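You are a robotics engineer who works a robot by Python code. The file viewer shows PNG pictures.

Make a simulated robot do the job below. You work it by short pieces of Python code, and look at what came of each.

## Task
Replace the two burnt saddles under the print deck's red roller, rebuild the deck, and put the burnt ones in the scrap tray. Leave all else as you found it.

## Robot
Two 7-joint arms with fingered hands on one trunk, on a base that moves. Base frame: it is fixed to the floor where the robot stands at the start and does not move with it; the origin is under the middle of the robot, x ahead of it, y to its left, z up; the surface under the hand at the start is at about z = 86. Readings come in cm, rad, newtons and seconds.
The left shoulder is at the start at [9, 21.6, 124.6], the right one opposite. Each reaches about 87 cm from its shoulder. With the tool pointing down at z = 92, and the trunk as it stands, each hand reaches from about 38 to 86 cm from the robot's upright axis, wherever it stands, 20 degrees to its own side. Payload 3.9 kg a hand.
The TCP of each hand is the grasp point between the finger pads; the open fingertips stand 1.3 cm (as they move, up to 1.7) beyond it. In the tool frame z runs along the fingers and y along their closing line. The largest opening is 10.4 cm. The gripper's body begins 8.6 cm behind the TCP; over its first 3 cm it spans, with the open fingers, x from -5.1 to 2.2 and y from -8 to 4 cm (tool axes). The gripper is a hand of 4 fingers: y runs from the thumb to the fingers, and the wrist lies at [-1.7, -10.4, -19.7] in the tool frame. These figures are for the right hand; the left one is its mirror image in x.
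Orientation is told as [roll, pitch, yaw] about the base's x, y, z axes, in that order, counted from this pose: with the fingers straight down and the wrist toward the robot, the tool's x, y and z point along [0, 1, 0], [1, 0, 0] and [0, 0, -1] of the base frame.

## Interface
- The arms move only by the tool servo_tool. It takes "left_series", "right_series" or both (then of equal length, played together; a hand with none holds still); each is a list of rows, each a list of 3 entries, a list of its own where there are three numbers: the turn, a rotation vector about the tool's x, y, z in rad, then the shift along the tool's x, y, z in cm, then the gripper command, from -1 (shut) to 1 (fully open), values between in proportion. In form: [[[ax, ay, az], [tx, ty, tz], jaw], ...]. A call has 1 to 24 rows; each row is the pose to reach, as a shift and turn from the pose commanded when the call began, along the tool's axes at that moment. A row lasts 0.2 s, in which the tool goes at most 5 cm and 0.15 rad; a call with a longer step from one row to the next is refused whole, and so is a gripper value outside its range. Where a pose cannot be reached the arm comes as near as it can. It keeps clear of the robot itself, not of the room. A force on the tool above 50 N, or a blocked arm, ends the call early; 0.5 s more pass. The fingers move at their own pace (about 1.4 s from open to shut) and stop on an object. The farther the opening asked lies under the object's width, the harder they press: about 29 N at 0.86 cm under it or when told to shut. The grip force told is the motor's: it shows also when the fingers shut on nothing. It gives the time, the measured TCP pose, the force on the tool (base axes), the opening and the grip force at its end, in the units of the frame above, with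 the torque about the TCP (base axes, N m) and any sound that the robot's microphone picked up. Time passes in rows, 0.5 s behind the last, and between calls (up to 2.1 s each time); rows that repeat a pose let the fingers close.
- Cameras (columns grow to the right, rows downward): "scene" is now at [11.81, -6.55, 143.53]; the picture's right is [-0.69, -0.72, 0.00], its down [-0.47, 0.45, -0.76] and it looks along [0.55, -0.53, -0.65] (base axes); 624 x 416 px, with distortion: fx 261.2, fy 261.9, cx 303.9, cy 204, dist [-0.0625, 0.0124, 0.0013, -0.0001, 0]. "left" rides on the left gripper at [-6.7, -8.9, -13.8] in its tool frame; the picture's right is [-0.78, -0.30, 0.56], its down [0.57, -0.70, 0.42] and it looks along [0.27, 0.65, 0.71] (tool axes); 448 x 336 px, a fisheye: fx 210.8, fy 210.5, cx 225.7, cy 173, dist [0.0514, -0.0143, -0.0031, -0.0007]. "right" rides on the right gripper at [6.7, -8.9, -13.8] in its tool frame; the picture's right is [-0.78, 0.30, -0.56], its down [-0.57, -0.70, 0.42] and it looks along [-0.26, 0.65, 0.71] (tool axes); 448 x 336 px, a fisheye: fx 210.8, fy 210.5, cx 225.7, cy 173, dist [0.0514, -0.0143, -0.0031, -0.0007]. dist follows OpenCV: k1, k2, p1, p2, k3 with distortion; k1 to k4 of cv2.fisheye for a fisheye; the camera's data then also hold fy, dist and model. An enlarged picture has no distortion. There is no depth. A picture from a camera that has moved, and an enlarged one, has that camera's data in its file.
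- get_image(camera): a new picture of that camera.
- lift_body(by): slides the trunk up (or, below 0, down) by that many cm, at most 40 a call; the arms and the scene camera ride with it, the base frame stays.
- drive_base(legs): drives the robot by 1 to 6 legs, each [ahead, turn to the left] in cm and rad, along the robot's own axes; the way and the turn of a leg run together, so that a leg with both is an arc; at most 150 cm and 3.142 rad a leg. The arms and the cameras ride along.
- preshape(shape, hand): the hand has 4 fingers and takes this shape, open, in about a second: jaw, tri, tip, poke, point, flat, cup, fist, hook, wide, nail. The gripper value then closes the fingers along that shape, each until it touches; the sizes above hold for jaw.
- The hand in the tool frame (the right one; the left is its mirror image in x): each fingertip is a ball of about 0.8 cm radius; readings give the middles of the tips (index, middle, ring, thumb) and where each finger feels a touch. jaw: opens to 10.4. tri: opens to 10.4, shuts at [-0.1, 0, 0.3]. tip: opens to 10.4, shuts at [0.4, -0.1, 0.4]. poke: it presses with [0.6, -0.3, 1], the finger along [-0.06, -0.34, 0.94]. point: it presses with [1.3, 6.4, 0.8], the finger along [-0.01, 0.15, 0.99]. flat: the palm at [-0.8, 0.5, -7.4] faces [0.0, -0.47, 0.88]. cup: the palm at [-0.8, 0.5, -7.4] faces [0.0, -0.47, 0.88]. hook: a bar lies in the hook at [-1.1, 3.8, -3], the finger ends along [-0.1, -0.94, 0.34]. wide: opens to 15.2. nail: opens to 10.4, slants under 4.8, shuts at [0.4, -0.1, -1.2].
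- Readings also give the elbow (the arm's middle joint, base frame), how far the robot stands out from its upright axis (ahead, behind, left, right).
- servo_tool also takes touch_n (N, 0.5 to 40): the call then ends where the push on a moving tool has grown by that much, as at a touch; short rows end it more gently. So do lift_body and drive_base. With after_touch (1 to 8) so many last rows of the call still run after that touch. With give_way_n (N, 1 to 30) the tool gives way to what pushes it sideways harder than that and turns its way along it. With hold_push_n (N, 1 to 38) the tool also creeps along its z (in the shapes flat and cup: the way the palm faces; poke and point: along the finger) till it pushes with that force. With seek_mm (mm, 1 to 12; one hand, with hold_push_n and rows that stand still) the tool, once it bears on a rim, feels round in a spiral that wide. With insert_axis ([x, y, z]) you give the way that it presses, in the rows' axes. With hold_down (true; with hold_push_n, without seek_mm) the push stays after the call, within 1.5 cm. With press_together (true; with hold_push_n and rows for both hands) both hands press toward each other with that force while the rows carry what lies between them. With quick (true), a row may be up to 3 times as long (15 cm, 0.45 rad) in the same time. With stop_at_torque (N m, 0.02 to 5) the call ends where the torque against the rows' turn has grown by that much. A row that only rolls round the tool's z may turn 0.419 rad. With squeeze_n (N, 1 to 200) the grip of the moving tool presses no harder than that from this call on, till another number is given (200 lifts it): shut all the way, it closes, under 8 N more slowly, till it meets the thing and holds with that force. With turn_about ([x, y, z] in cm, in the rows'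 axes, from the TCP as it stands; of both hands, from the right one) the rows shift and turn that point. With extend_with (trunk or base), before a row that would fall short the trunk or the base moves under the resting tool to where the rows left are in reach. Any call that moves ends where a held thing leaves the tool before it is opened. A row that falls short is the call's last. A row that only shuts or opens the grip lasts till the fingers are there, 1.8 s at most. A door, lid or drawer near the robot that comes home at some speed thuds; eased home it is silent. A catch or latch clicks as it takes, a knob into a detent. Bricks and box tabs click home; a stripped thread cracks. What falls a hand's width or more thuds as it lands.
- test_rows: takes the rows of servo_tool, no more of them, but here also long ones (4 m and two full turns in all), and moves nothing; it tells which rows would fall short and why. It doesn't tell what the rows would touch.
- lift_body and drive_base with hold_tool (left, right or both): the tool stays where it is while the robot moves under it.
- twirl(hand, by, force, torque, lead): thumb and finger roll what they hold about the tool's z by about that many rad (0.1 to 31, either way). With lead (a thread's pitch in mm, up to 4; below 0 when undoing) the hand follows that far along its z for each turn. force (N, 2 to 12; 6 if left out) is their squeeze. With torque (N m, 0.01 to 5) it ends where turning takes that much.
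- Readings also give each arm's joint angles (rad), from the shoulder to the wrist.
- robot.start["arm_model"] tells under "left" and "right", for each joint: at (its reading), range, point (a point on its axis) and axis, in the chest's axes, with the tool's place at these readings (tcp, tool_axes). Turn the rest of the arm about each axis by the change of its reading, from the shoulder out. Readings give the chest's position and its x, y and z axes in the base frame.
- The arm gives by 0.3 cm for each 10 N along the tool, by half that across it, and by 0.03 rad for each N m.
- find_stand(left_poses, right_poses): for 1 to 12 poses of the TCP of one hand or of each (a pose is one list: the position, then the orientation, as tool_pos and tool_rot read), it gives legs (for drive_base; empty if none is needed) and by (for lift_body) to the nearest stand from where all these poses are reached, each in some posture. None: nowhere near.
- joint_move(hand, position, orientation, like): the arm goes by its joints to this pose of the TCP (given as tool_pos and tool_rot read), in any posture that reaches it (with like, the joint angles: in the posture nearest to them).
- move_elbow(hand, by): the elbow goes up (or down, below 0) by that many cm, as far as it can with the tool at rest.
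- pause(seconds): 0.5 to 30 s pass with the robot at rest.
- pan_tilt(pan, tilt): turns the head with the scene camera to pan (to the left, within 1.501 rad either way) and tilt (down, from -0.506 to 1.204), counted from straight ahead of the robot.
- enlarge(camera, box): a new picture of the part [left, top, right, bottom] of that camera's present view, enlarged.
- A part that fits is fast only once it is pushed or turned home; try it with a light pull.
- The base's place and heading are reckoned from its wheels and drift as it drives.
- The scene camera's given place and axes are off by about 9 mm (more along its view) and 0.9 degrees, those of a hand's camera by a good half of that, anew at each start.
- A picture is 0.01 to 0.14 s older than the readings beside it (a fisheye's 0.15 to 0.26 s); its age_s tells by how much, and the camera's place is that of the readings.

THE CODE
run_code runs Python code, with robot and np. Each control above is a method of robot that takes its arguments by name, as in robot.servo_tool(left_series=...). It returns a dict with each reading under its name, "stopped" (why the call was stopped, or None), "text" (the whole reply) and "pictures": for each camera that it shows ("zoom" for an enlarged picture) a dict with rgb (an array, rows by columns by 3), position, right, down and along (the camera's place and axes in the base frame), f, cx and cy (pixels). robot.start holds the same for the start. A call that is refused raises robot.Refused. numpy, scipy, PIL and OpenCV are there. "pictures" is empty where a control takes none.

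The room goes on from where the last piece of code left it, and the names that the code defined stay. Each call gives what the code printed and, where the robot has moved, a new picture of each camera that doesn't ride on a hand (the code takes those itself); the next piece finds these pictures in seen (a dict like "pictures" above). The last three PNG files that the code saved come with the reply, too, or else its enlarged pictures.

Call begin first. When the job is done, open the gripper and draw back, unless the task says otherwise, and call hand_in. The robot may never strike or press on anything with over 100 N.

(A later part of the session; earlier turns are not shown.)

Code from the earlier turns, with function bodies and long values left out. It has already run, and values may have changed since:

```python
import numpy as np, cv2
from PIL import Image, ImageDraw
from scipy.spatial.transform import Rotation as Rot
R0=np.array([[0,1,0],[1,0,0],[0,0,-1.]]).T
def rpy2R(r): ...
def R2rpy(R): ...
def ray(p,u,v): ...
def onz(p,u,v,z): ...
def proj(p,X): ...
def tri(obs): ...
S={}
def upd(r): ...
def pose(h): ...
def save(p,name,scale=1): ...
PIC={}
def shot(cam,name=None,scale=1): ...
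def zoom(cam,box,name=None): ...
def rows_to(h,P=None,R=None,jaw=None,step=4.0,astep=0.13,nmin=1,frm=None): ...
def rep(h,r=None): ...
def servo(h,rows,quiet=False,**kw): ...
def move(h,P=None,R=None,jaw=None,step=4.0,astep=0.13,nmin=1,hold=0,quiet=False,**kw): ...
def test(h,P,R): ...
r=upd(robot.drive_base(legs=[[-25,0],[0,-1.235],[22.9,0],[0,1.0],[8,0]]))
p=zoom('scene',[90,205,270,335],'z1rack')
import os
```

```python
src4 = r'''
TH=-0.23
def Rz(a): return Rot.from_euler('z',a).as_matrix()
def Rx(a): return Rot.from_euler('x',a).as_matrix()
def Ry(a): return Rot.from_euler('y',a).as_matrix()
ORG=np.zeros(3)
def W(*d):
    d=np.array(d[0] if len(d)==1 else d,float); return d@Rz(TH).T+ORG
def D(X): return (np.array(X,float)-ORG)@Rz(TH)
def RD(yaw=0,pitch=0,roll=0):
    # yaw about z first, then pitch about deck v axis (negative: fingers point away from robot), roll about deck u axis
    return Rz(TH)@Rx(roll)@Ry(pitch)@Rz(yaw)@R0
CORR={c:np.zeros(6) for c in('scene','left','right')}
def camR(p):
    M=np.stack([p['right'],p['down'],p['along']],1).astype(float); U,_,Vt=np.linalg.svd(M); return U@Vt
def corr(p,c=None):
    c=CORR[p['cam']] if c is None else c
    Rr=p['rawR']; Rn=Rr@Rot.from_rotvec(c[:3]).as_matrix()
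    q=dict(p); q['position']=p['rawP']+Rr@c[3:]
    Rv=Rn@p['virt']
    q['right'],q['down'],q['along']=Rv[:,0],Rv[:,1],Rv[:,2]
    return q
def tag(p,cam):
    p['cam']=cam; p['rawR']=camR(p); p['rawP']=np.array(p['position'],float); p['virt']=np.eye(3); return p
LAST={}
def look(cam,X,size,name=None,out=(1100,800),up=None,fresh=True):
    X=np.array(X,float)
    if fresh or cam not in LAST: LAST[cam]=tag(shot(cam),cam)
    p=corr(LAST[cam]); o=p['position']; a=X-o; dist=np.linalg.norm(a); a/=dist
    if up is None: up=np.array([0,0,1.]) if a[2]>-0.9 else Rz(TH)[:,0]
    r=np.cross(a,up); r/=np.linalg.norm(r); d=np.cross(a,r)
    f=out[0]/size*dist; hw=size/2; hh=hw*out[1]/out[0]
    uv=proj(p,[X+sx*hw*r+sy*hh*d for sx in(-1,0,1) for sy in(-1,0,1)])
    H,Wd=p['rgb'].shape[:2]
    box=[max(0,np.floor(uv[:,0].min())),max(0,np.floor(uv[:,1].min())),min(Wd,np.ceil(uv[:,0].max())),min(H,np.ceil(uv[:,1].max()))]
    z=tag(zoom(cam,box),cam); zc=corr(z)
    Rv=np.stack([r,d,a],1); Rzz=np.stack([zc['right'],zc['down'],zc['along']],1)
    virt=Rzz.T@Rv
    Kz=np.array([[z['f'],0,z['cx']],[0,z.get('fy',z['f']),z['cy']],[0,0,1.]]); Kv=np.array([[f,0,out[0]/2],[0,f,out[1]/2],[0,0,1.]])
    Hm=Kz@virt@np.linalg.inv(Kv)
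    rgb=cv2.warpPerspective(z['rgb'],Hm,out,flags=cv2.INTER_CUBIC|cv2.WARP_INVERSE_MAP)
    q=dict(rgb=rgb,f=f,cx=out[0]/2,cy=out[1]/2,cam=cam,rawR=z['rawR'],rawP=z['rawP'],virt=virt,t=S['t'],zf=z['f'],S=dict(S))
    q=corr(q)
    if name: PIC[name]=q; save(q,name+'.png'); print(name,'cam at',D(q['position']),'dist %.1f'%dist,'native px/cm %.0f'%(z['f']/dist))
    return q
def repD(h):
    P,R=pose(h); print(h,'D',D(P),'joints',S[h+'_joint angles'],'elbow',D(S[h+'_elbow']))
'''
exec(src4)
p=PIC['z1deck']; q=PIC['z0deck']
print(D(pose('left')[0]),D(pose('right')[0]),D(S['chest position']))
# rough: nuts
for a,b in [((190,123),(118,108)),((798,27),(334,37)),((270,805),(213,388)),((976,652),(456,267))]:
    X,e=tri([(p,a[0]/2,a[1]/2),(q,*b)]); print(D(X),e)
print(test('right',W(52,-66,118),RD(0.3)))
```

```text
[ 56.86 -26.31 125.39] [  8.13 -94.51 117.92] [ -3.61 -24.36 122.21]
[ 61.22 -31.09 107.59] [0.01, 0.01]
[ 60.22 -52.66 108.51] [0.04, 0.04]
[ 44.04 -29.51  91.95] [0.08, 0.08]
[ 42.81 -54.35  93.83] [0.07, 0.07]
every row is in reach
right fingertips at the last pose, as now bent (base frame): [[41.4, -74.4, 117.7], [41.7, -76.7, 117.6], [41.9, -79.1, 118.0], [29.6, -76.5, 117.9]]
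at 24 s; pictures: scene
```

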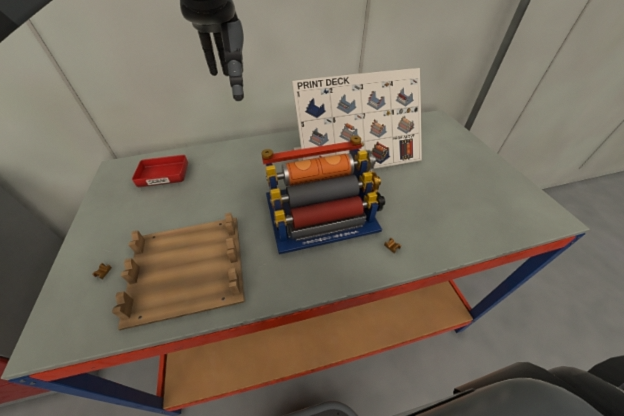

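```python
C=W(57,-45,97)
look('scene',C,42,'S1')
look('left',C,42,'L1')
r=move('right',W(50,-70,117),RD(0.3)); repD('right')
look('right',C,42,'R1')
```

```text
S1 cam at [  9.9  -26.62 142.62] dist 68.1 native px/cm 12
L1 cam at [ 47.94 -32.99 139.09] dist 44.7 native px/cm 2
right t 27.5 pos [32.63, -79.48, 116.89] rot [0.001, 0.005, 0.067] F [0.4, 0.6, -0.8] w 10.36 gf 0.2 stop None
right D [ 49.89 -69.95 116.89] joints [-0.456, 1.901, 0.639, 1.742, 1.974, -1.044, -0.077] elbow [  5.63 -73.67 132.25]
R1 cam at [ 39.62 -66.15 130.74] dist 43.4 native px/cm 4
at 27 s; pictures: scene, S1.png, L1.png, R1.png
```

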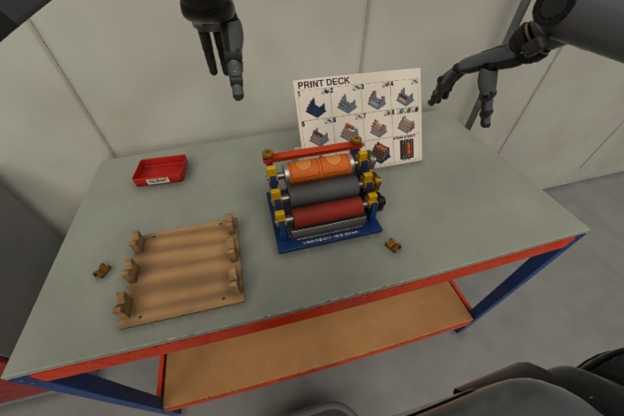

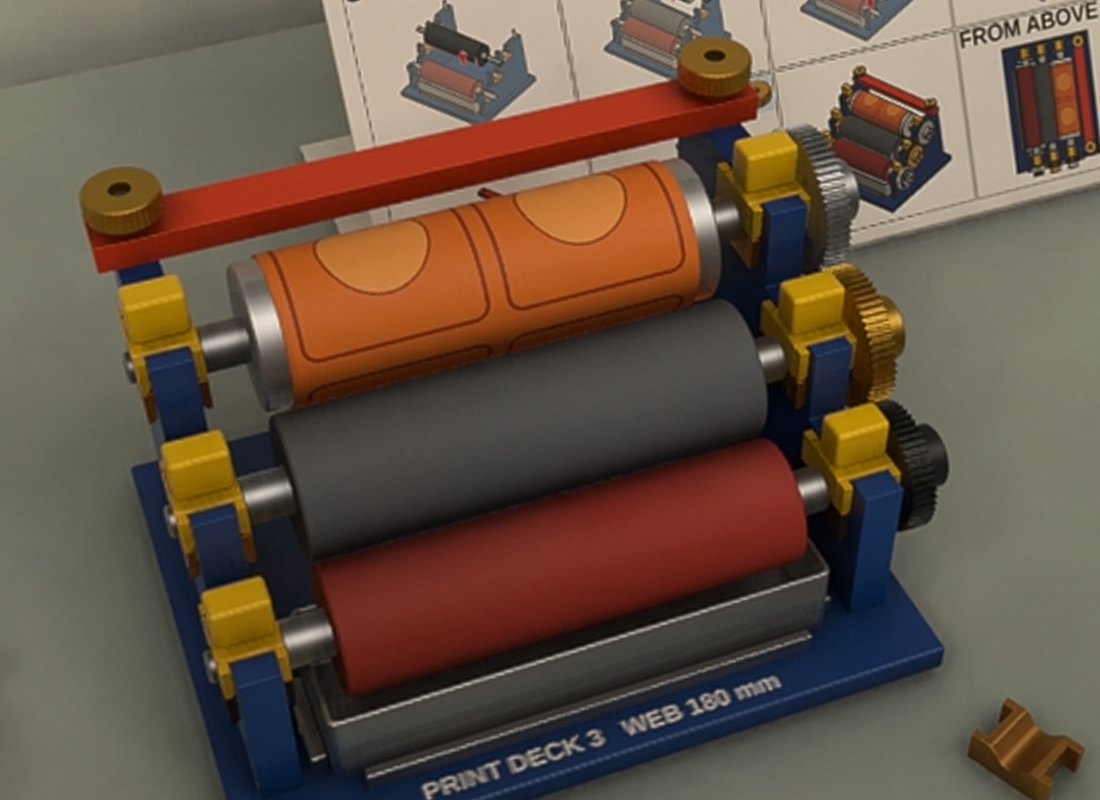

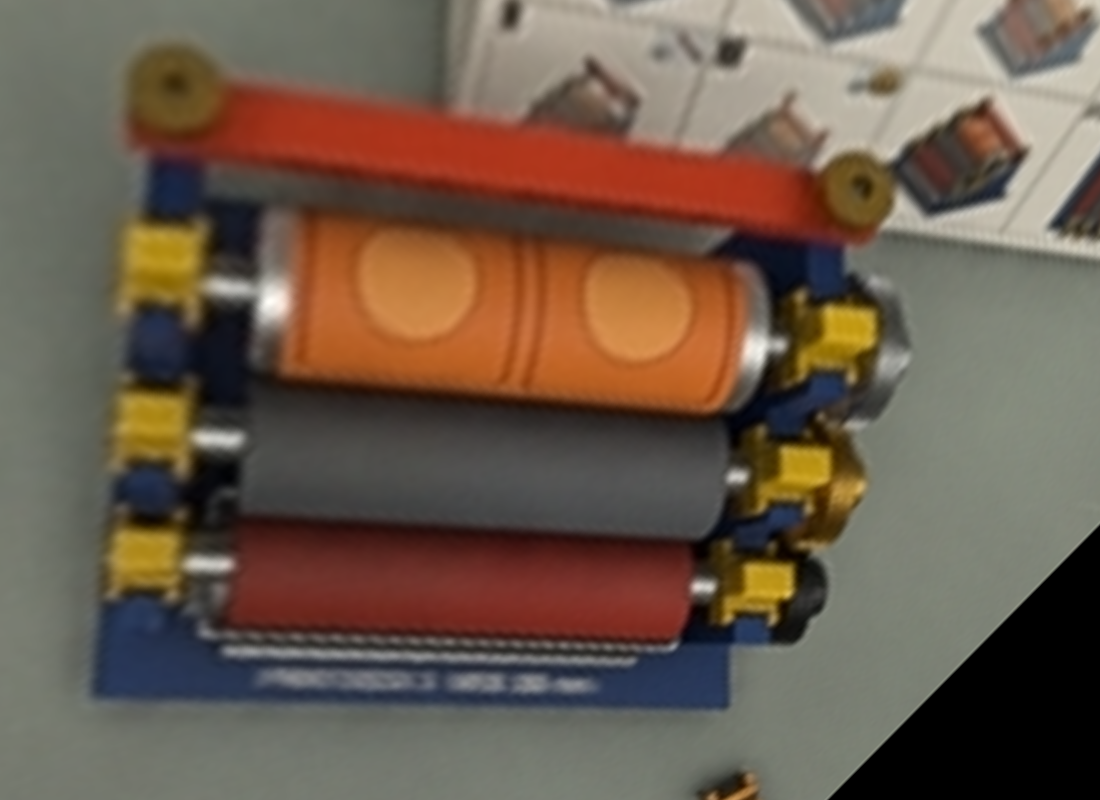

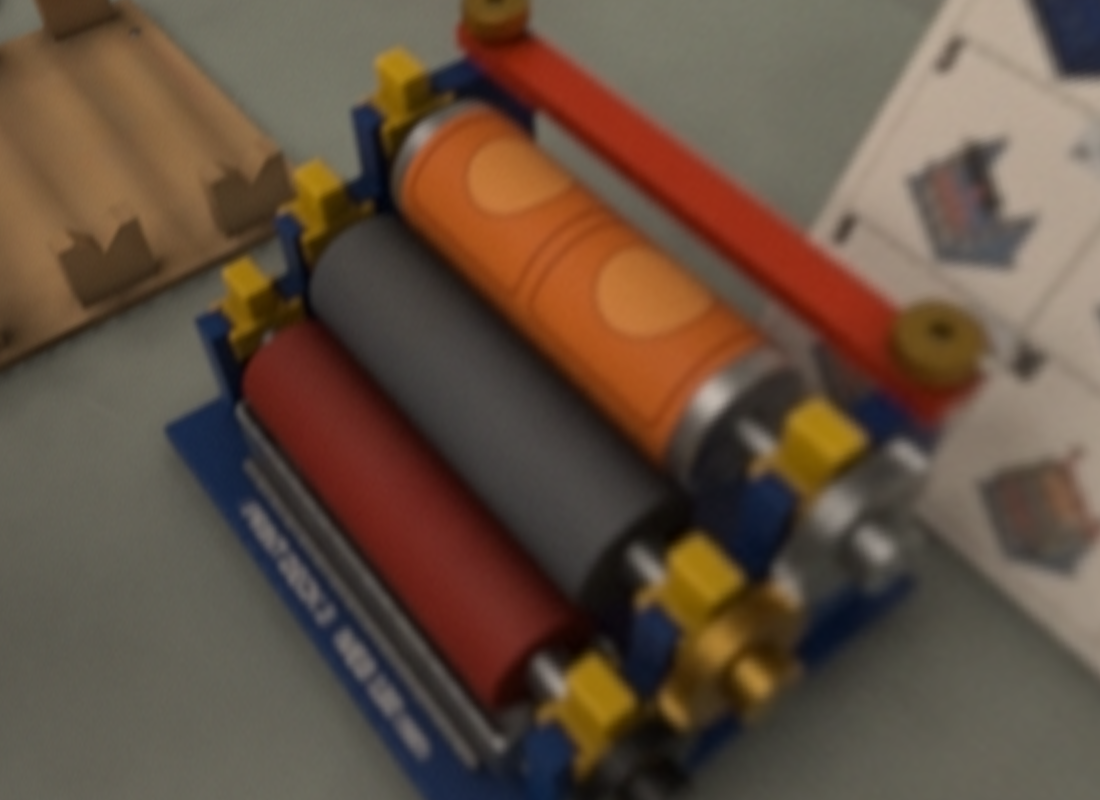

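```python
import time
src5 = r'''
def look(cam,X,size,name=None,out=(1100,800),up=None,nt=None,maxt=3):
    X=np.array(X,float)
    LAST[cam]=tag(shot(cam),cam)
    p=corr(LAST[cam]); o=p['position']; a=X-o; dist=np.linalg.norm(a); a/=dist
    if up is None: up=np.array([0,0,1.]) if a[2]>-0.9 else Rz(TH)[:,0]
    r=np.cross(a,up); r/=np.linalg.norm(r); d=np.cross(a,r)
    f=out[0]/size*dist
    Rv=np.stack([r,d,a],1); Rp=np.stack([p['right'],p['down'],p['along']],1)
    virt=Rp.T@Rv
    H,Wd=p['rgb'].shape[:2]
    Kv=np.array([[f,0,out[0]/2],[0,f,out[1]/2],[0,0,1.]]); Ki=np.linalg.inv(Kv)
    def box_of(x0,y0,x1,y1):
        pts=np.array([[x,y,1] for x in np.linspace(x0,x1,3) for y in np.linspace(y0,y1,3)])
        uv=proj(p,o+(pts@Ki.T@Rv.T)*30)
        return [max(0,np.floor(uv[:,0].min())-1),max(0,np.floor(uv[:,1].min())-1),min(Wd,np.ceil(uv[:,0].max())+1),min(H,np.ceil(uv[:,1].max())+1)]
    b=box_of(0,0,*out)
    if nt is None:
        want=min(6,f/p['f']); have=min(Wd/max(1,b[2]-b[0]),H/max(1,b[3]-b[1]))
        nt=int(np.clip(np.ceil(want/have-0.2),1,maxt))
    rgb=np.zeros((out[1],out[0],3),np.uint8); zf=[]
    xs=np.linspace(0,out[0],nt+1).astype(int); ys=np.linspace(0,out[1],nt+1).astype(int)
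    for i in range(nt):
        for j in range(nt):
            b=box_of(xs[i],ys[j],xs[i+1],ys[j+1])
            if b[2]-b[0]<8 or b[3]-b[1]<8: continue
            try: z=zoom(cam,b)
            except robot.Refused as e: continue
            Kz=np.array([[z['f'],0,z['cx']],[0,z.get('fy',z['f']),z['cy']],[0,0,1.]])
            vz=camR(z).T@LAST[cam]['rawR']@virt
            im=cv2.warpPerspective(z['rgb'],Kz@vz@Ki,out,flags=cv2.INTER_CUBIC|cv2.WARP_INVERSE_MAP)
            rgb[ys[j]:ys[j+1],xs[i]:xs[i+1]]=im[ys[j]:ys[j+1],xs[i]:xs[i+1]]; zf.append(z['f'])
    q=dict(rgb=rgb,f=f,cx=out[0]/2,cy=out[1]/2,cam=cam,rawR=LAST[cam]['rawR'],rawP=LAST[cam]['rawP'],virt=virt,t=S['t'],S=dict(S))
    q=corr(q)
    if name: PIC[name]=q; save(q,name+'.png'); print(name,'cam at',D(q['position']),'dist %.1f'%dist,'tiles',nt,'px/cm %.0f'%(np.mean(zf)/dist))
    return q
'''
exec(src5)
t0=time.time()
C=W(57,-45,96)
look('scene',C,44,'S1'); print(time.time()-t0)
look('left',C,44,'L1'); print(time.time()-t0)
look('right',C,44,'R1'); print(time.time()-t0)
print(repr(LAST['right']['right']), LAST['right']['right'].tolist(), LAST['right']['position'].tolist())
```

```text
S1 cam at [  9.88 -26.65 142.57] dist 68.7 tiles 2 px/cm 22
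7.147514820098877
L1 cam at [ 47.93 -33.   139.1 ] dist 45.6 tiles 3 px/cm 13
22.79121994972229
R1 cam at [ 39.62 -66.15 130.74] dist 44.2 tiles 3 px/cm 17
41.8689603805542
array([ 0.35, -0.76,  0.55]) [0.3524, -0.755, 0.5529] [23.5, -73.44, 130.74]
at 27 s; pictures: S1.png, L1.png, R1.png
```

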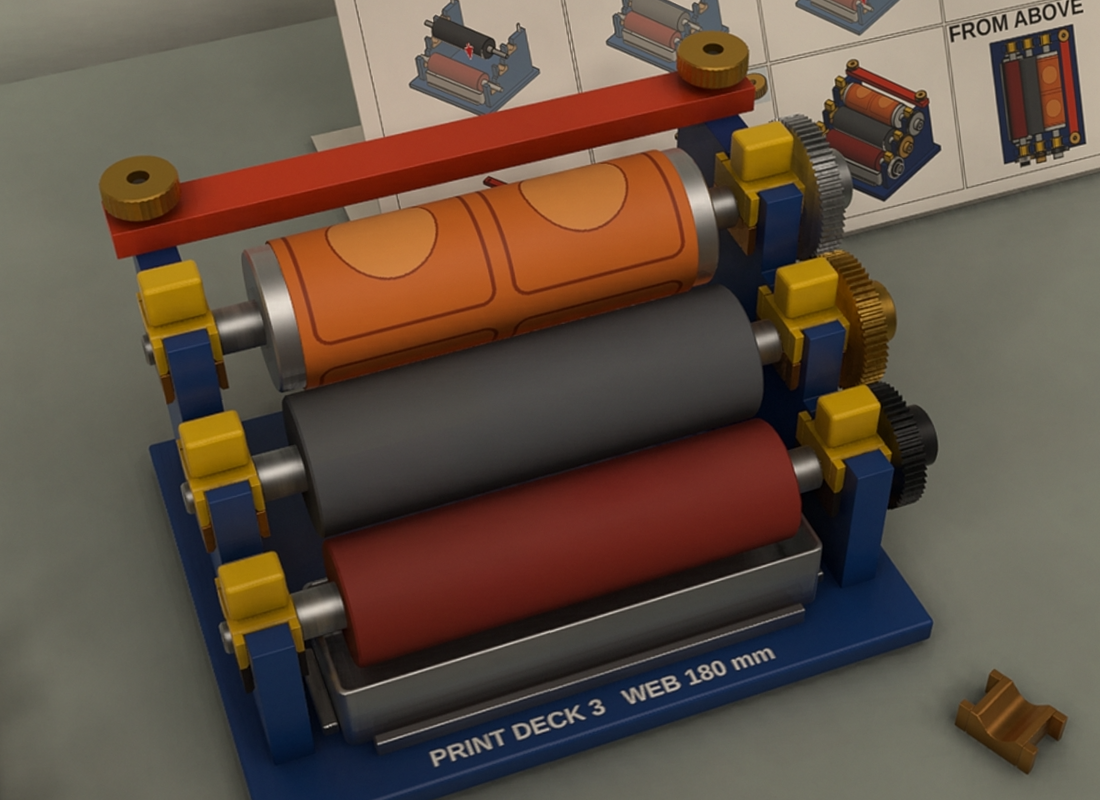

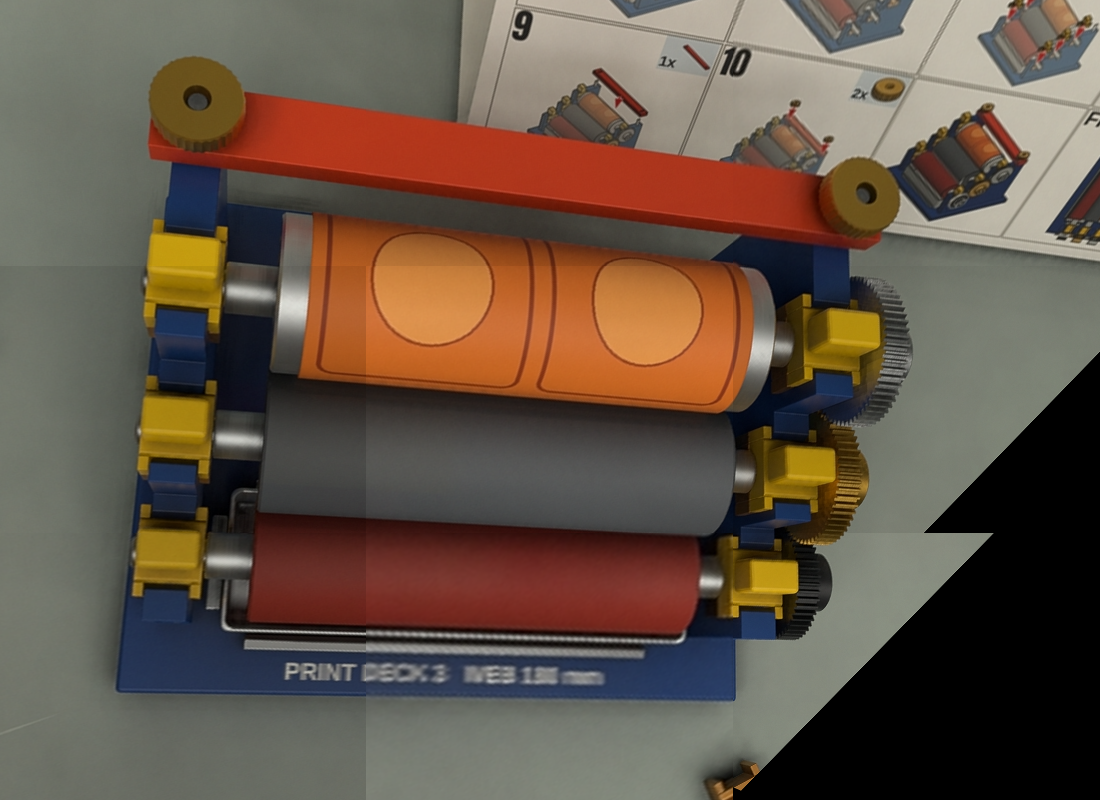

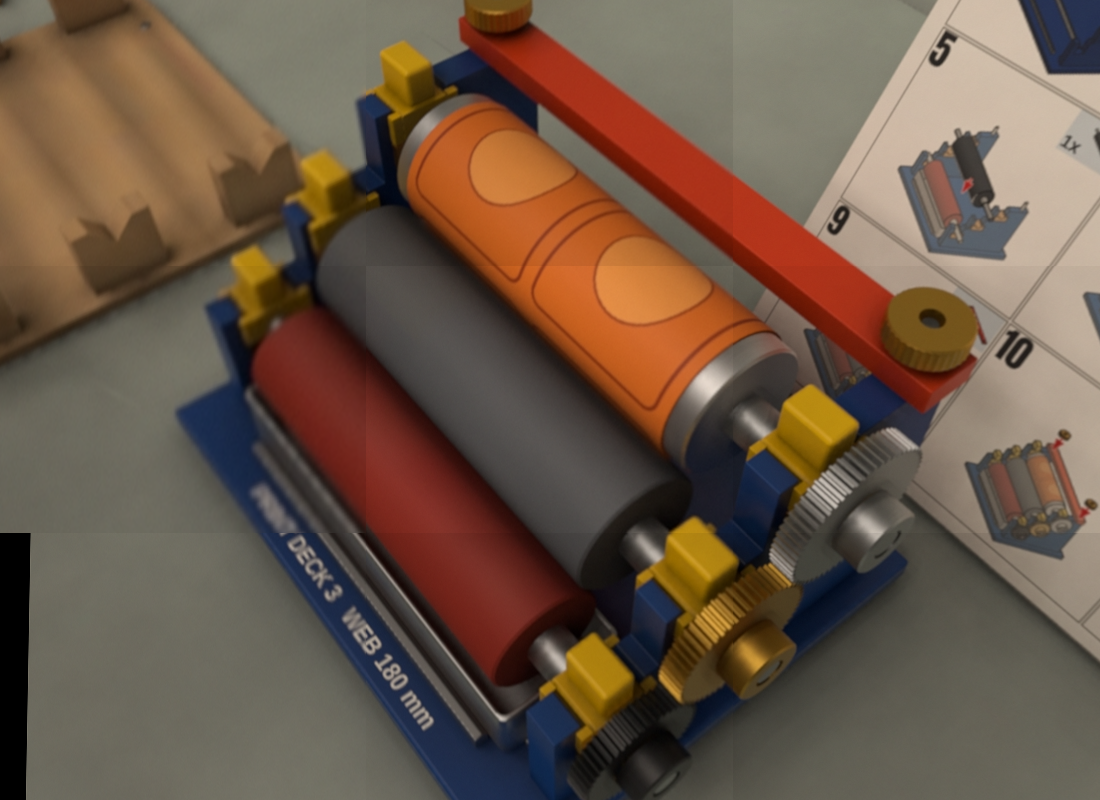

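```python
t0=time.time()
print(test('left',W(62,-12,103),RD(-1.4)))
print(test('left',W(62,-12,103),RD(-1.0)))
print(test('right',W(60,-80,101),RD(1.2)))
print(test('right',W(60,-80,101),RD(0.8)))
print(time.time()-t0)
```

```text
left hand would fall short: row 2, 3 (row 2: joint 7 at its end (1 is at the shoulder); short by 5.9 cm and 0.297 rad; another posture of the arm reaches the last pose; with extend_with the robot looks for a place from which the rows are in reach)
left fingertips at the last pose, as now bent (base frame): [[56.1, -31.6, 102.7], [58.4, -31.8, 102.6], [60.8, -32.0, 103.0], [58.0, -19.8, 102.9]]
left hand would fall short: row 2 (row 2: joint 7 at its end (1 is at the shoulder); short by 10.8 cm and 0.401 rad; another posture of the arm reaches the last pose; with extend_with the robot looks for a place from which the rows are in reach)
left fingertips at the last pose, as now bent (base frame): [[58.5, -31.7, 102.7], [60.7, -31.0, 102.6], [62.9, -30.2, 103.0], [55.6, -20.1, 102.9]]
right hand would fall short: row 2 (row 2: the arm is stretched; short by 4.1 cm and 0.157 rad; no clear posture reaches the last pose from here; it does with the base 20.0 cm ahead and 0.0 to the left; it does with the tool turned by [-0.297, -0.436, 0.0] rad about the base axes; with extend_with the robot looks for a place from which the rows are in reach)
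right fingertips at the last pose, as now bent (base frame): [[42.8, -86.0, 100.8], [44.7, -87.2, 100.7], [46.7, -88.6, 101.1], [37.1, -96.6, 101.0]]
right hand would fall short: row 1 (row 1: the arm is stretched; short by 0.6 cm and 0.017 rad; no clear posture reaches the last pose from here; it does with the base 10.0 cm ahead and 0.0 to the left; it does with the tool turned by [-0.227, -0.14, 0.0] rad about the base axes; with extend_with the robot looks for a place from which the rows are in reach)
right fingertips at the last pose, as now bent (base frame): [[44.7, -87.4, 100.8], [46.1, -89.3, 100.7], [47.4, -91.3, 101.2], [35.4, -94.8, 101.0]]
3.1787147521972656
at 27 s; pictures: scene
```

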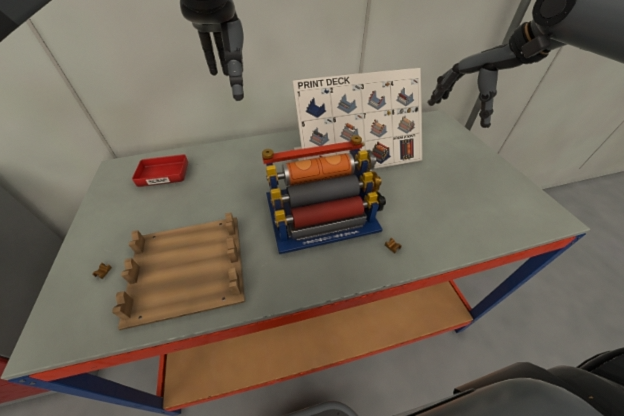

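```python
src6 = r'''
from scipy.optimize import least_squares
AM=robot.start['arm_model']
def chest():
    A=np.array(S['chest axes'],float).T
    U,_,Vt=np.linalg.svd(A); return np.array(S['chest position'],float),U@Vt
def fk(h,q,dz=0,pts=False):
    m=AM[h]; T=np.eye(4); J=[];Ax=[]
    for i in range(7):
        a=np.array(m['axis'][i]); a=a/np.linalg.norm(a); p=np.array(m['point'][i])
        J.append(T[:3,:3]@p+T[:3,3]); Ax.append(T[:3,:3]@a)
        Ri=cv2.Rodrigues(a*(q[i]-m['at'][i]))[0]; Ti=np.eye(4); Ti[:3,:3]=Ri; Ti[:3,3]=p-Ri@p; T=T@Ti
    c,A=chest(); c=c+[0,0,dz]
    P=A@(T[:3,:3]@np.array(m['tcp'])+T[:3,3])+c; R=A@T[:3,:3]@np.array(m['tool_axes']).T
    if pts: return P,R,np.array(J)@A.T+c,np.array(Ax)@A.T
    return P,R
def ik(h,P,R,q0,dz=0,wm=0.0,iters=80):
    rg=np.array(AM[h]['range']); q=np.clip(np.array(q0,float),rg[:,0]+.02,rg[:,1]-.02); mid=rg.mean(1); hw=(rg[:,1]-rg[:,0])/2
    for it in range(iters):
        p,r,J,Ax=fk(h,q,dz,True)
        e=np.r_[(P-p)/30,Rot.from_matrix(R@r.T).as_rotvec()]
        Jm=np.vstack([np.cross(Ax,p-J).T/30,Ax.T])
        Jp=Jm.T@np.linalg.inv(Jm@Jm.T+1e-3*np.eye(6))
        dq=Jp@e
        if wm and it<iters-15: dq+= (np.eye(7)-np.linalg.pinv(Jm)@Jm)@(-wm*((q-mid)/hw)**3)
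        n=np.abs(dq).max()
        if n>0.3: dq*=0.3/n
        q=np.clip(q+dq,rg[:,0]+.02,rg[:,1]-.02)
        if n<1e-4: break
    p,r=fk(h,q,dz)
    return q,np.linalg.norm(P-p),np.linalg.norm(Rot.from_matrix(R@r.T).as_rotvec()),np.minimum(q-rg[:,0],rg[:,1]-q).min()
def iks(h,P,R,dz=0,n=14,show=True):
    rg=np.array(AM[h]['range']); rs=np.random.RandomState(0); out=[]
    for k in range(n):
        q,ep,er,mg=ik(h,P,R,rs.uniform(rg[:,0],rg[:,1]),dz,wm=0.3)
        if ep<0.2 and er<0.01 and not any(np.abs(q-o[0]).max()<0.4 for o in out): out.append((q,mg))
    out.sort(key=lambda o:-o[1])
    if show:
        for q,mg in out: print('  ',q,'margin %.2f'%mg,'elbow',D(fk(h,q,dz,True)[2][3]))
    return out
'''
exec(src6)
for h in('left','right'):
    print(fk(h,S[h+'_joint angles'])[0],pose(h)[0])
for h,P,R in [('left',W(62,-12,103),RD(-1.4)),('left',W(52,-33,97),RD(0)),('left',W(50,-33,97),RD(-1.57)),('right',W(52,-58,97),RD(0)),('right',W(60,-58,106),RD(0)),('right',W(50,-58,97),RD(1.57)),('right',W(44,-8,92),RD(0)),('left',W(60,-45,104),RD(0))]:
    print(h,D(P)); iks(h,P,R)
```

```text
[ 49.46 -38.58 125.49] [ 49.34 -38.58 125.4 ]
[ 32.71 -79.52 116.97] [ 32.63 -79.48 116.89]
left [ 62. -12. 103.]
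   [ 1.36  0.91 -1.37  0.99 -0.87  1.16  1.92] margin 0.85 elbow [ 30.39  12.27 123.44]
   [ 1.09  0.79 -0.71  1.35  1.67 -1.37 -0.75] margin 0.64 elbow [ 29.72  11.86 116.9 ]
   [ 1.93 -0.21  2.33  1.35  1.9   1.64  0.99] margin 0.19 elbow [ 30.62 -16.77 128.16]
   [ 1.49 -0.31  1.32  1.06 -0.46 -1.9  -1.57] margin 0.09 elbow [ 30.76 -15.82 118.61]
   [ 2.08  0.6  -2.55  1.06 -2.81 -0.99 -1.53] margin 0.02 elbow [ 30.98   0.13 138.1 ]
left [ 52. -33.  97.]
   [ 1.82  0.51 -1.73  1.51 -1.93  1.08 -1.59] margin 0.84 elbow [ 33.5   -1.67 131.84]
   [ 1.24  0.5  -1.34  1.81  0.65 -1.5   1.59] margin 0.51 elbow [ 32.95   2.69 116.11]
left [ 50. -33.  97.]
   [ 1.09  0.57 -1.    1.68  1.47 -1.13 -0.4 ] margin 0.84 elbow [ 31.31   6.09 113.69]
   [ 1.53  0.68 -1.66  1.34 -0.84  0.76  2.17] margin 0.83 elbow [ 33.37   5.29 125.02]
   [ 2.24  0.25 -2.45  1.35 -2.55 -0.66 -1.58] margin 0.12 elbow [ 28.89 -11.08 139.82]
right [ 52. -58.  97.]
   [ 0.15  0.8  -0.07  2.08  0.62 -1.42  0.45] margin 0.43 elbow [ 10.3  -67.06 102.57]
   [ 0.85  1.66 -1.03  1.82 -1.8   0.74 -2.59] margin 0.42 elbow [ 12.27 -74.31 126.7 ]
   [ 0.22  1.37 -0.39  2.12  0.87 -1.04  0.81] margin 0.39 elbow [  9.67 -74.49 116.21]
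   [ 2.   -0.31  2.5   2.13  2.39  1.12  1.41] margin 0.06 elbow [ 28.73 -29.07 128.13]
right [ 60. -58. 106.]
   [ 0.79  1.38 -0.7   1.87  1.13 -1.12  0.72] margin 0.64 elbow [ 17.13 -72.78 121.35]
   [ 0.81 -0.01  0.49  1.67 -0.12 -1.76 -0.28] margin 0.24 elbow [ 26.96 -44.6  104.06]
   [ 1.2   1.5  -1.16  1.51 -1.63  0.92 -2.78] margin 0.22 elbow [ 17.75 -72.19 127.61]
   [ 1.94 -0.27  2.18  1.87  2.14  1.2   1.76] margin 0.13 elbow [ 29.79 -30.65 128.05]
right [ 50. -58.  97.]
   [ 0.96  1.41 -1.21  1.29 -0.78  1.3   1.44] margin 0.71 elbow [ 18.04 -72.4  122.67]
   [ 0.57  1.23 -0.42  1.6   1.93 -1.49 -1.22] margin 0.51 elbow [ 16.62 -72.12 115.84]
   [ 1.61 -0.02  1.95  1.25 -1.14 -1.99 -2.43] margin 0.02 elbow [ 33.7  -39.81 122.37]
right [44. -8. 92.]
   [ 1.87  0.2  -1.79  1.46 -1.93  1.12 -1.32] margin 0.61 elbow [ 32.68 -38.22 130.61]
   [ 1.18  0.23 -1.44  1.74  0.52 -1.61  1.76] margin 0.40 elbow [ 31.86 -44.67 111.89]
   [ 0.41 -0.27 -0.62  1.69  2.73  1.66 -2.49] margin 0.13 elbow [ 15.66 -36.3   97.72]
left [ 60. -45. 104.]
   [ 1.6   0.06 -1.34  1.06  0.92 -1.35  1.4 ] margin 0.46 elbow [ 32.79 -12.41 122.68]
   [ 1.86  0.05 -1.61  0.67 -1.7   1.12 -2.05] margin 0.45 elbow [ 31.56 -14.68 128.95]
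at 27 s; pictures: none, as the robot has not moved
```

```python
def jmove(h,P,R,like=None):
    kw={} if like is None else dict(like=[float(x) for x in like])
    r=upd(robot.joint_move(hand=h,position=[float(x) for x in P],orientation=[float(x) for x in R2rpy(R)],**kw)); rep(h,r); repD(h); return r
move('left',W(56,-8,124),RD(0)); repD('left')
jmove('left',W(58,-4,120),RD(-1.4),like=[1.09,0.79,-0.71,1.35,1.67,-1.37,-0.75])
print(test('left',W(62,-10,100),RD(-1.3)))
```

```text
left t 29.7 pos [52.81, -20.56, 124.0] rot [0.001, 0.002, -0.23] F [-0.4, 0.5, 1.1] w 10.36 gf 0.0 stop None
left D [ 56.11  -7.98 124.  ] joints [1.557, 1.244, -0.962, 1.58, -1.74, 1.484, -2.454] elbow [ 24.31  17.83 131.74]
left t 35.9 pos [55.5, -17.22, 120.02] rot [0.0, 0.006, -1.632] F [-0.6, 0.5, 0.1] w 10.37 gf 0.1 stop None
left D [ 57.96  -4.11 120.02] joints [1.286, 1.052, -0.625, 1.396, 1.93, -1.623, -0.688] elbow [ 27.32  16.11 125.05]
every row is in reach
left fingertips at the last pose, as now bent (base frame): [[57.2, -29.8, 99.8], [59.5, -29.8, 99.7], [61.9, -29.7, 100.1], [57.9, -17.9, 99.9]]
at 36 s; pictures: scene
```

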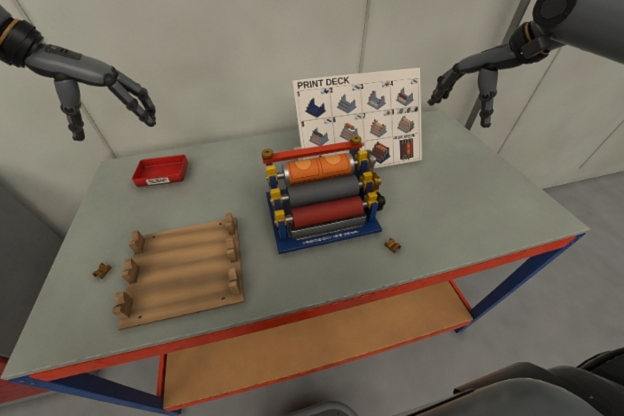

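```python
move('left',W(64,-12,110),RD(-0.9)); repD('left')
look('left',W(58,-42,97),40,'L2')
move('left',W(66,-14,97),RD(-1.0,0,-0.3)); repD('left')
look('left',W(57,-33,97),30,'L3')
move('right',W(56,-74,104),RD(0.6,-0.1,0.3)); repD('right')
look('right',W(57,-55,97),32,'R2')
```

```text
left t 37.3 pos [59.7, -26.22, 110.21] rot [0.002, -0.007, -1.131] F [-0.4, 0.1, 0.3] w 10.37 gf 0.1 stop None
left D [ 64.11 -11.92 110.21] joints [1.199, 0.927, -0.817, 1.524, 1.52, -1.208, -0.122] elbow [ 28.9   14.15 121.53]
L2 cam at [ 53.21  -9.08 123.94] dist 42.8 tiles 3 px/cm 16
left t 38.6 pos [61.04, -28.62, 96.79] rot [-0.173, -0.253, -1.2] F [-0.4, -0.5, -0.8] w 10.37 gf 0.1 stop None
left D [ 65.96 -13.95  96.79] joints [0.944, 0.747, -0.724, 1.281, 1.702, -0.963, -0.546] elbow [ 27.97  11.99 113.02]
L3 cam at [ 55.53  -6.3  108.86] dist 29.3 tiles 3 px/cm 23
right t 41.2 pos [37.78, -84.79, 104.07] rot [0.2, -0.253, 0.329] F [-0.2, 0.0, -0.6] w 10.36 gf 0.0 stop None
right D [ 56.12 -73.94 104.07] joints [0.461, 1.293, -0.12, 1.225, 1.983, -1.237, -0.73] elbow [ 14.06 -73.44 116.99]
R2 cam at [ 43.72 -77.04 116.2 ] dist 32.1 tiles 3 px/cm 27
at 41 s; pictures: scene, L2.png, L3.png, R2.png
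```

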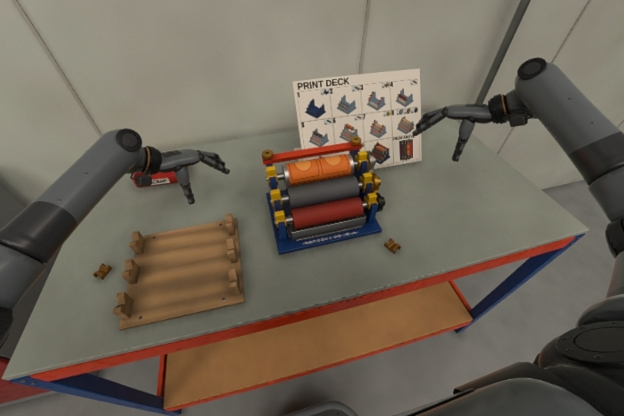

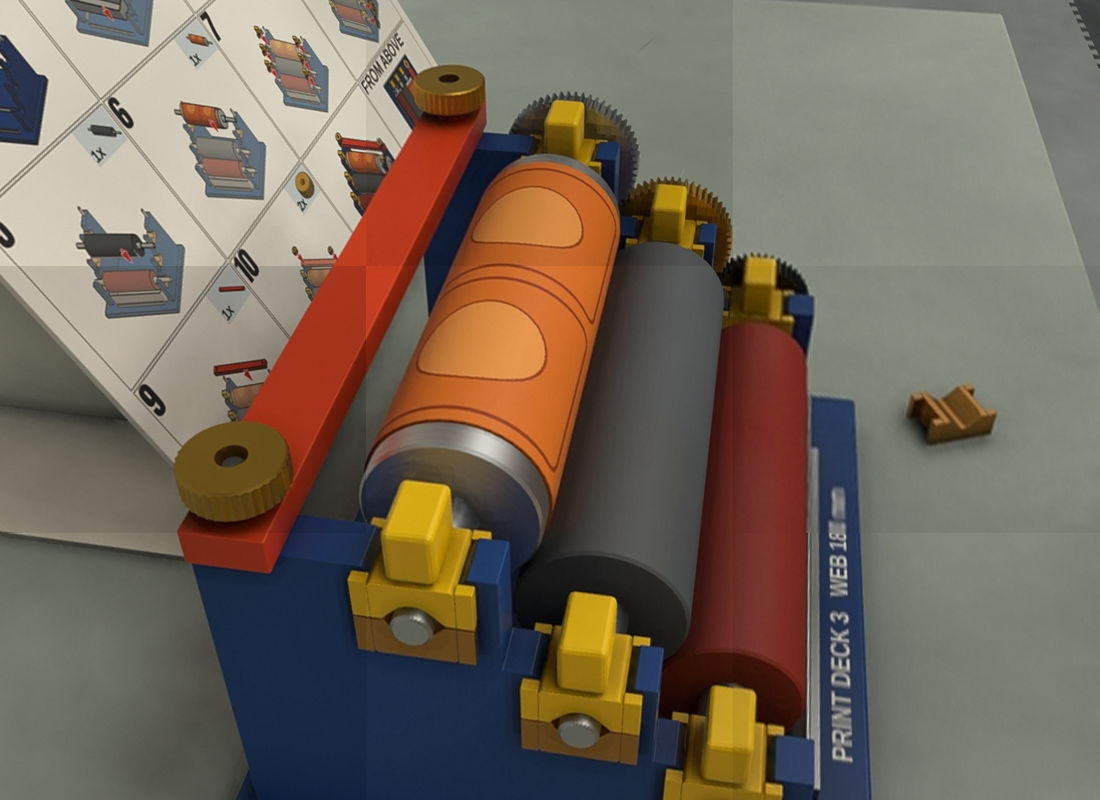

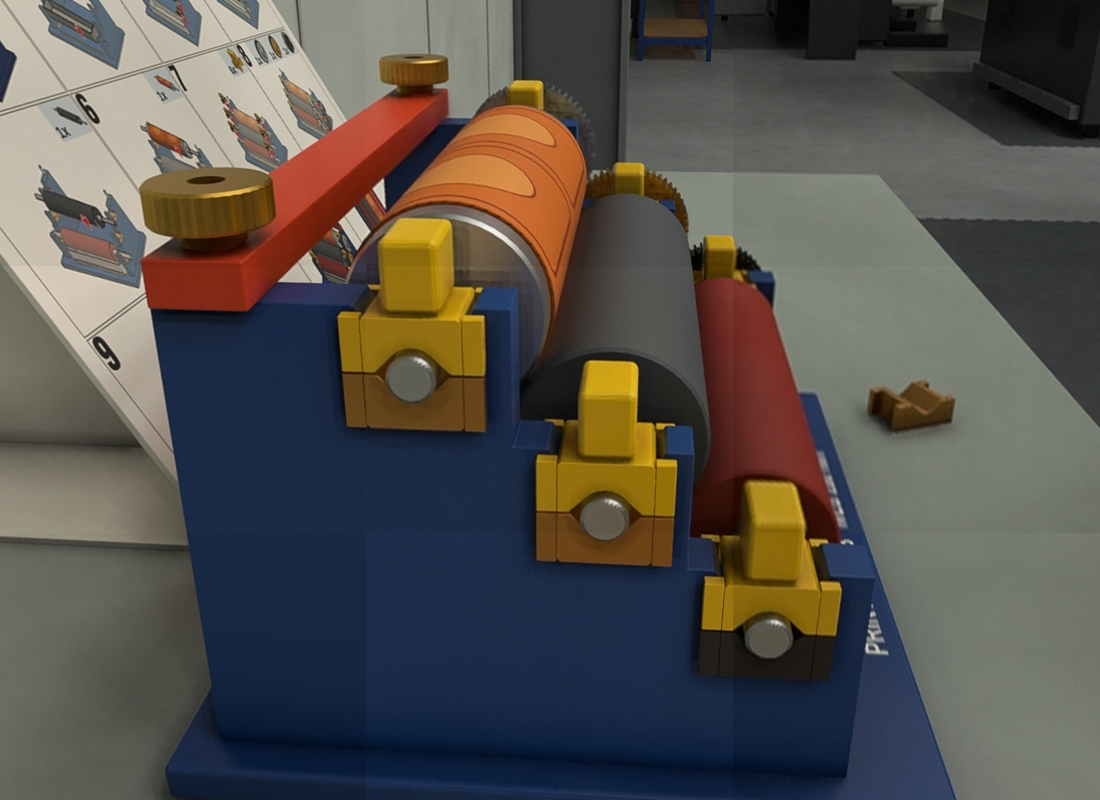

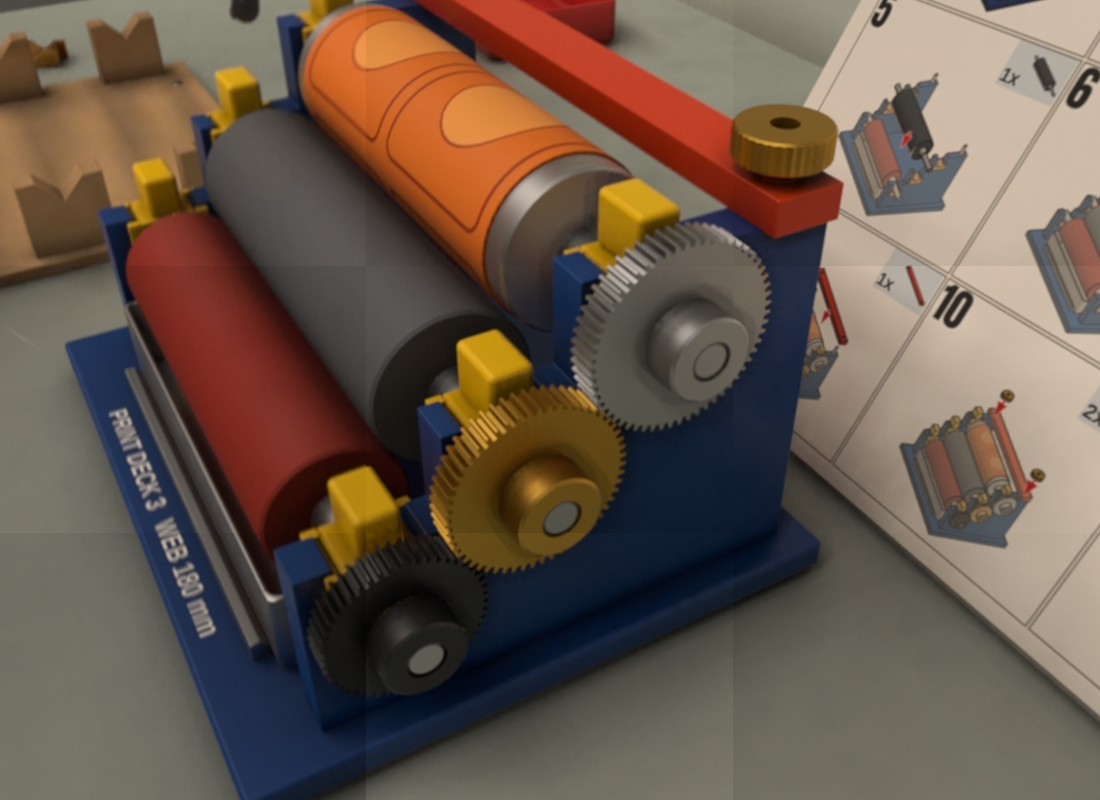

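```python
OBS={
'S1':dict(NL=(137,177),NR=(712,49),BFR=(932,620),BBL=(149,448),bLFb=(118,257),bLFt=(113,233),bRFt=(754,90),bRFb=(752,109)),
'L1':dict(NL=(197,97),NR=(867,192),BFL=(116,690),BFR=(735,698)),
'R1':dict(NR=(932,318),BFL=(176,411),BBR=(907,560),JR2=(768,671),JR3=(886,544)),
'L2':dict(NL=(231,456),NR=(449,78),JL3=(411,629),JL2=(578,732),BFR=(855,400),bLFt=(266,541),bLFb=(272,573),bLBt=(177,532)),
'L3':dict(NL=(207,180),NR=(414,57),JL3=(411,379),JL2=(604,519),BBL=(166,768),bLFt=(241,262),bLFb=(247,311),bLBt=(141,260),BFR=(815,393)),
'R2':dict(NR=(785,123),JR2=(561,517),JR3=(711,361),BFL=(66,345),BBR=(820,544),bRFt=(779,202),bRFb=(776,237)),
}
src7=r'''
VN={}
def view(n,c=None,e=None):
    p=PIC[n]; c=CORR[p['cam']] if c is None else c
    e=VN.get(n,np.zeros(6)) if e is None else e
    return corr(p,c+e)
def pinproj(p,X):
    X=np.atleast_2d(X)-p['position']; z=X@p['along']
    return np.stack([X@p['right']/z*p['f']+p['cx'],X@p['down']/z*p['f']+p['cy']],1)
def BA(OBS,known={},sig=1.5,verbose=True):
    vs=list(OBS); names=sorted({k for v in vs for k in OBS[v]})
    names=[n for n in names if sum(n in OBS[v] for v in vs)>=2 or n in known]
    X0=np.array([known[n][0] if n in known else tri([(view(v),*OBS[v][n]) for v in vs if n in OBS[v]])[0] for n in names])
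    cams=['scene','left','right']; idx={n:i for i,n in enumerate(names)}
    ob={v:([idx[n] for n in OBS[v] if n in idx],np.array([OBS[v][n] for n in OBS[v] if n in idx],float)) for v in vs}
    pc=np.array([[.01,.01,.01,.5,.5,.7],[.006]*3+[.3,.3,.4],[.006]*3+[.3,.3,.4]])
    pv=np.array([.0015]*3+[.07]*3)
    def un(x): return x[:18].reshape(3,6),x[18:18+6*len(vs)].reshape(-1,6),x[18+6*len(vs):].reshape(-1,3)
    def res(x):
        c,e,X=un(x); r=[(c/pc).ravel(),(e/pv).ravel()]
        for i,v in enumerate(vs):
            p=view(v,c[cams.index(PIC[v]['cam'])],e[i]); d=(pinproj(p,X[ob[v][0]])-ob[v][1])/sig
            nn=np.linalg.norm(d,axis=1,keepdims=True); d=d/np.sqrt(np.maximum(1,nn/2))
            r.append(d.ravel())
        for n in known:
            if n in idx: r.append(D(X[idx[n]]-known[n][0]+ORG)/known[n][1])
        return np.concatenate(r)
    x0=np.r_[np.concatenate([CORR[c] for c in cams]),np.zeros(6*len(vs)),X0.ravel()]
    s=least_squares(res,x0,x_scale='jac'); c,e,X=un(s.x)
    sd=np.sqrt(np.diag(np.linalg.inv(s.jac.T@s.jac))); sc,se,sX=un(sd)
    for i,k in enumerate(cams): CORR[k]=c[i].copy(); print(k,c[i,:3]*1000,c[i,3:],'sd',sc[i,:3]*1000,sc[i,3:])
    for i,v in enumerate(vs):
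        VN[v]=e[i].copy(); d=pinproj(view(v),X[ob[v][0]])-ob[v][1]
        if verbose: print(v,'rms %.1f'%np.sqrt((d**2).mean()),'e',e[i,:3]*1000,e[i,3:],[names[j] for j,dd in zip(ob[v][0],d) if np.linalg.norm(dd)>4])
    print('cost',s.cost)
    return {n:X[i] for n,i in idx.items()},{n:sX[i] for n,i in idx.items()}
'''
exec(src7)
PT,SD=BA(OBS)
for n in PT: print(n,D(PT[n]),SD[n])
```

```text
scene [-4.34 -4.47 16.58] [-0.32  0.81  0.23] sd [5.03 5.8  3.84] [0.4  0.35 0.35]
left [ 0.1  -4.36 -2.73] [-0.32 -0.4   0.16] sd [3.26 3.8  3.35] [0.19 0.17 0.22]
right [ 1.8  -2.63 -2.87] [-0.06 -0.06 -0.11] sd [5.1  4.22 4.94] [0.2  0.23 0.28]
S1 rms 0.7 e [-0.1  -0.1   0.37] [-0.01  0.02  0.  ] []
L1 rms 0.4 e [-0.04 -0.11  0.04] [-0.02 -0.01  0.  ] []
R1 rms 0.6 e [-0.4  -0.57 -0.69] [-0.05  0.01  0.02] []
L2 rms 0.8 e [ 0.79 -0.54 -0.42] [-0.04 -0.03  0.01] []
L3 rms 0.5 e [-0.74  0.38  0.21] [ 0.04  0.01 -0.01] []
R2 rms 0.5 e [0.51 0.41 0.52] [ 0.05 -0.01 -0.02] []
cost 13.666329199962783
BBL [ 67.94 -29.22  87.58] [0.14 0.17 0.25]
BBR [ 67.42 -56.78  87.65] [0.28 0.21 0.32]
BFL [ 46.2  -28.6   87.57] [0.18 0.18 0.37]
BFR [ 45.55 -56.34  87.84] [0.22 0.18 0.25]
JL2 [ 55.86 -29.46  95.89] [0.16 0.17 0.22]
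JL3 [ 60.45 -29.53  99.46] [0.15 0.16 0.21]
JR2 [ 55.08 -58.42  96.12] [0.2  0.18 0.24]
JR3 [ 59.64 -58.55  99.67] [0.2  0.18 0.22]
NL [ 65.29 -31.02 103.76] [0.14 0.13 0.2 ]
NR [ 64.64 -54.9  103.94] [0.17 0.15 0.21]
bLBt [ 66.51 -29.57 102.23] [0.14 0.16 0.21]
bLFb [ 64.16 -29.57 101.07] [0.14 0.14 0.21]
bLFt [ 64.16 -29.6  102.22] [0.14 0.13 0.2 ]
bRFb [ 63.5  -56.34 101.29] [0.19 0.16 0.22]
bRFt [ 63.44 -56.3  102.35] [0.19 0.16 0.22]
at 41 s; pictures: none, as the robot has not moved
```

```python
cp={'10':dict(L1=(735,62),R1=(1013,348),L2=(247,268),R2=(955,305)),'9':dict(L1=(521,25),R1=(838,220),L2=(152,400),L3=(105,352)),'6':dict(L2=(121,112),L3=(87,107),R2=(1080,90)),'5':dict(R1=(942,50),R2=(883,12))}
Xc={}
for k,o in cp.items():
    X,e=tri([(view(v),*uv) for v,uv in o.items()]); Xc[k]=X; print(k,D(X),e)
ex=(Xc['10']-Xc['9'])+(Xc['6']-Xc['5']); ex[2]=0; ex/=np.linalg.norm(ex)
ey=(Xc['9']-Xc['5'])+(Xc['10']-Xc['6']); ey-=ex*(ey@ex); ey/=np.linalg.norm(ey)
CO=Xc['5']-ex*2.5-ey*13
print(D(ex),D(ey),D(CO))
PPC=25
def rectH(p):
    K=np.array([[p['f'],0,p['cx']],[0,p['f'],p['cy']],[0,0,1.]]); Rm=np.stack([p['right'],p['down'],p['along']])
    return K@Rm@np.stack([ex/PPC,ey/PPC,CO-p['position']],1)
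def rect(n):
    p=view(n); return cv2.warpPerspective(p['rgb'],rectH(p),(40*PPC,32*PPC),flags=cv2.INTER_CUBIC|cv2.WARP_INVERSE_MAP)
CC=CO+ex*19+ey*13
print(D(CC))
look('scene',CC,48,'S2')
Image.fromarray(rect('S2')).save('a.png')
```

```text
10 [ 74.95 -54.31  94.22] [0.13, 0.11, 0.14, 0.1]
9 [ 75.21 -43.99  94.22] [0.09, 0.1, 0.03, 0.02]
6 [ 79.25 -54.09 101.81] [0.03, 0.03, 0.05]
5 [ 79.74 -43.99 101.75] [0.09, 0.09]
[-0.04 -1.    0.  ] [-0.5   0.02 -0.86] [ 86.37 -41.73 112.98]
[ 79.14 -60.48 101.75]
S2 cam at [  9.57 -26.18 142.08] dist 87.4 tiles 2 px/cm 18
at 41 s; pictures: S2.png, a.png
```

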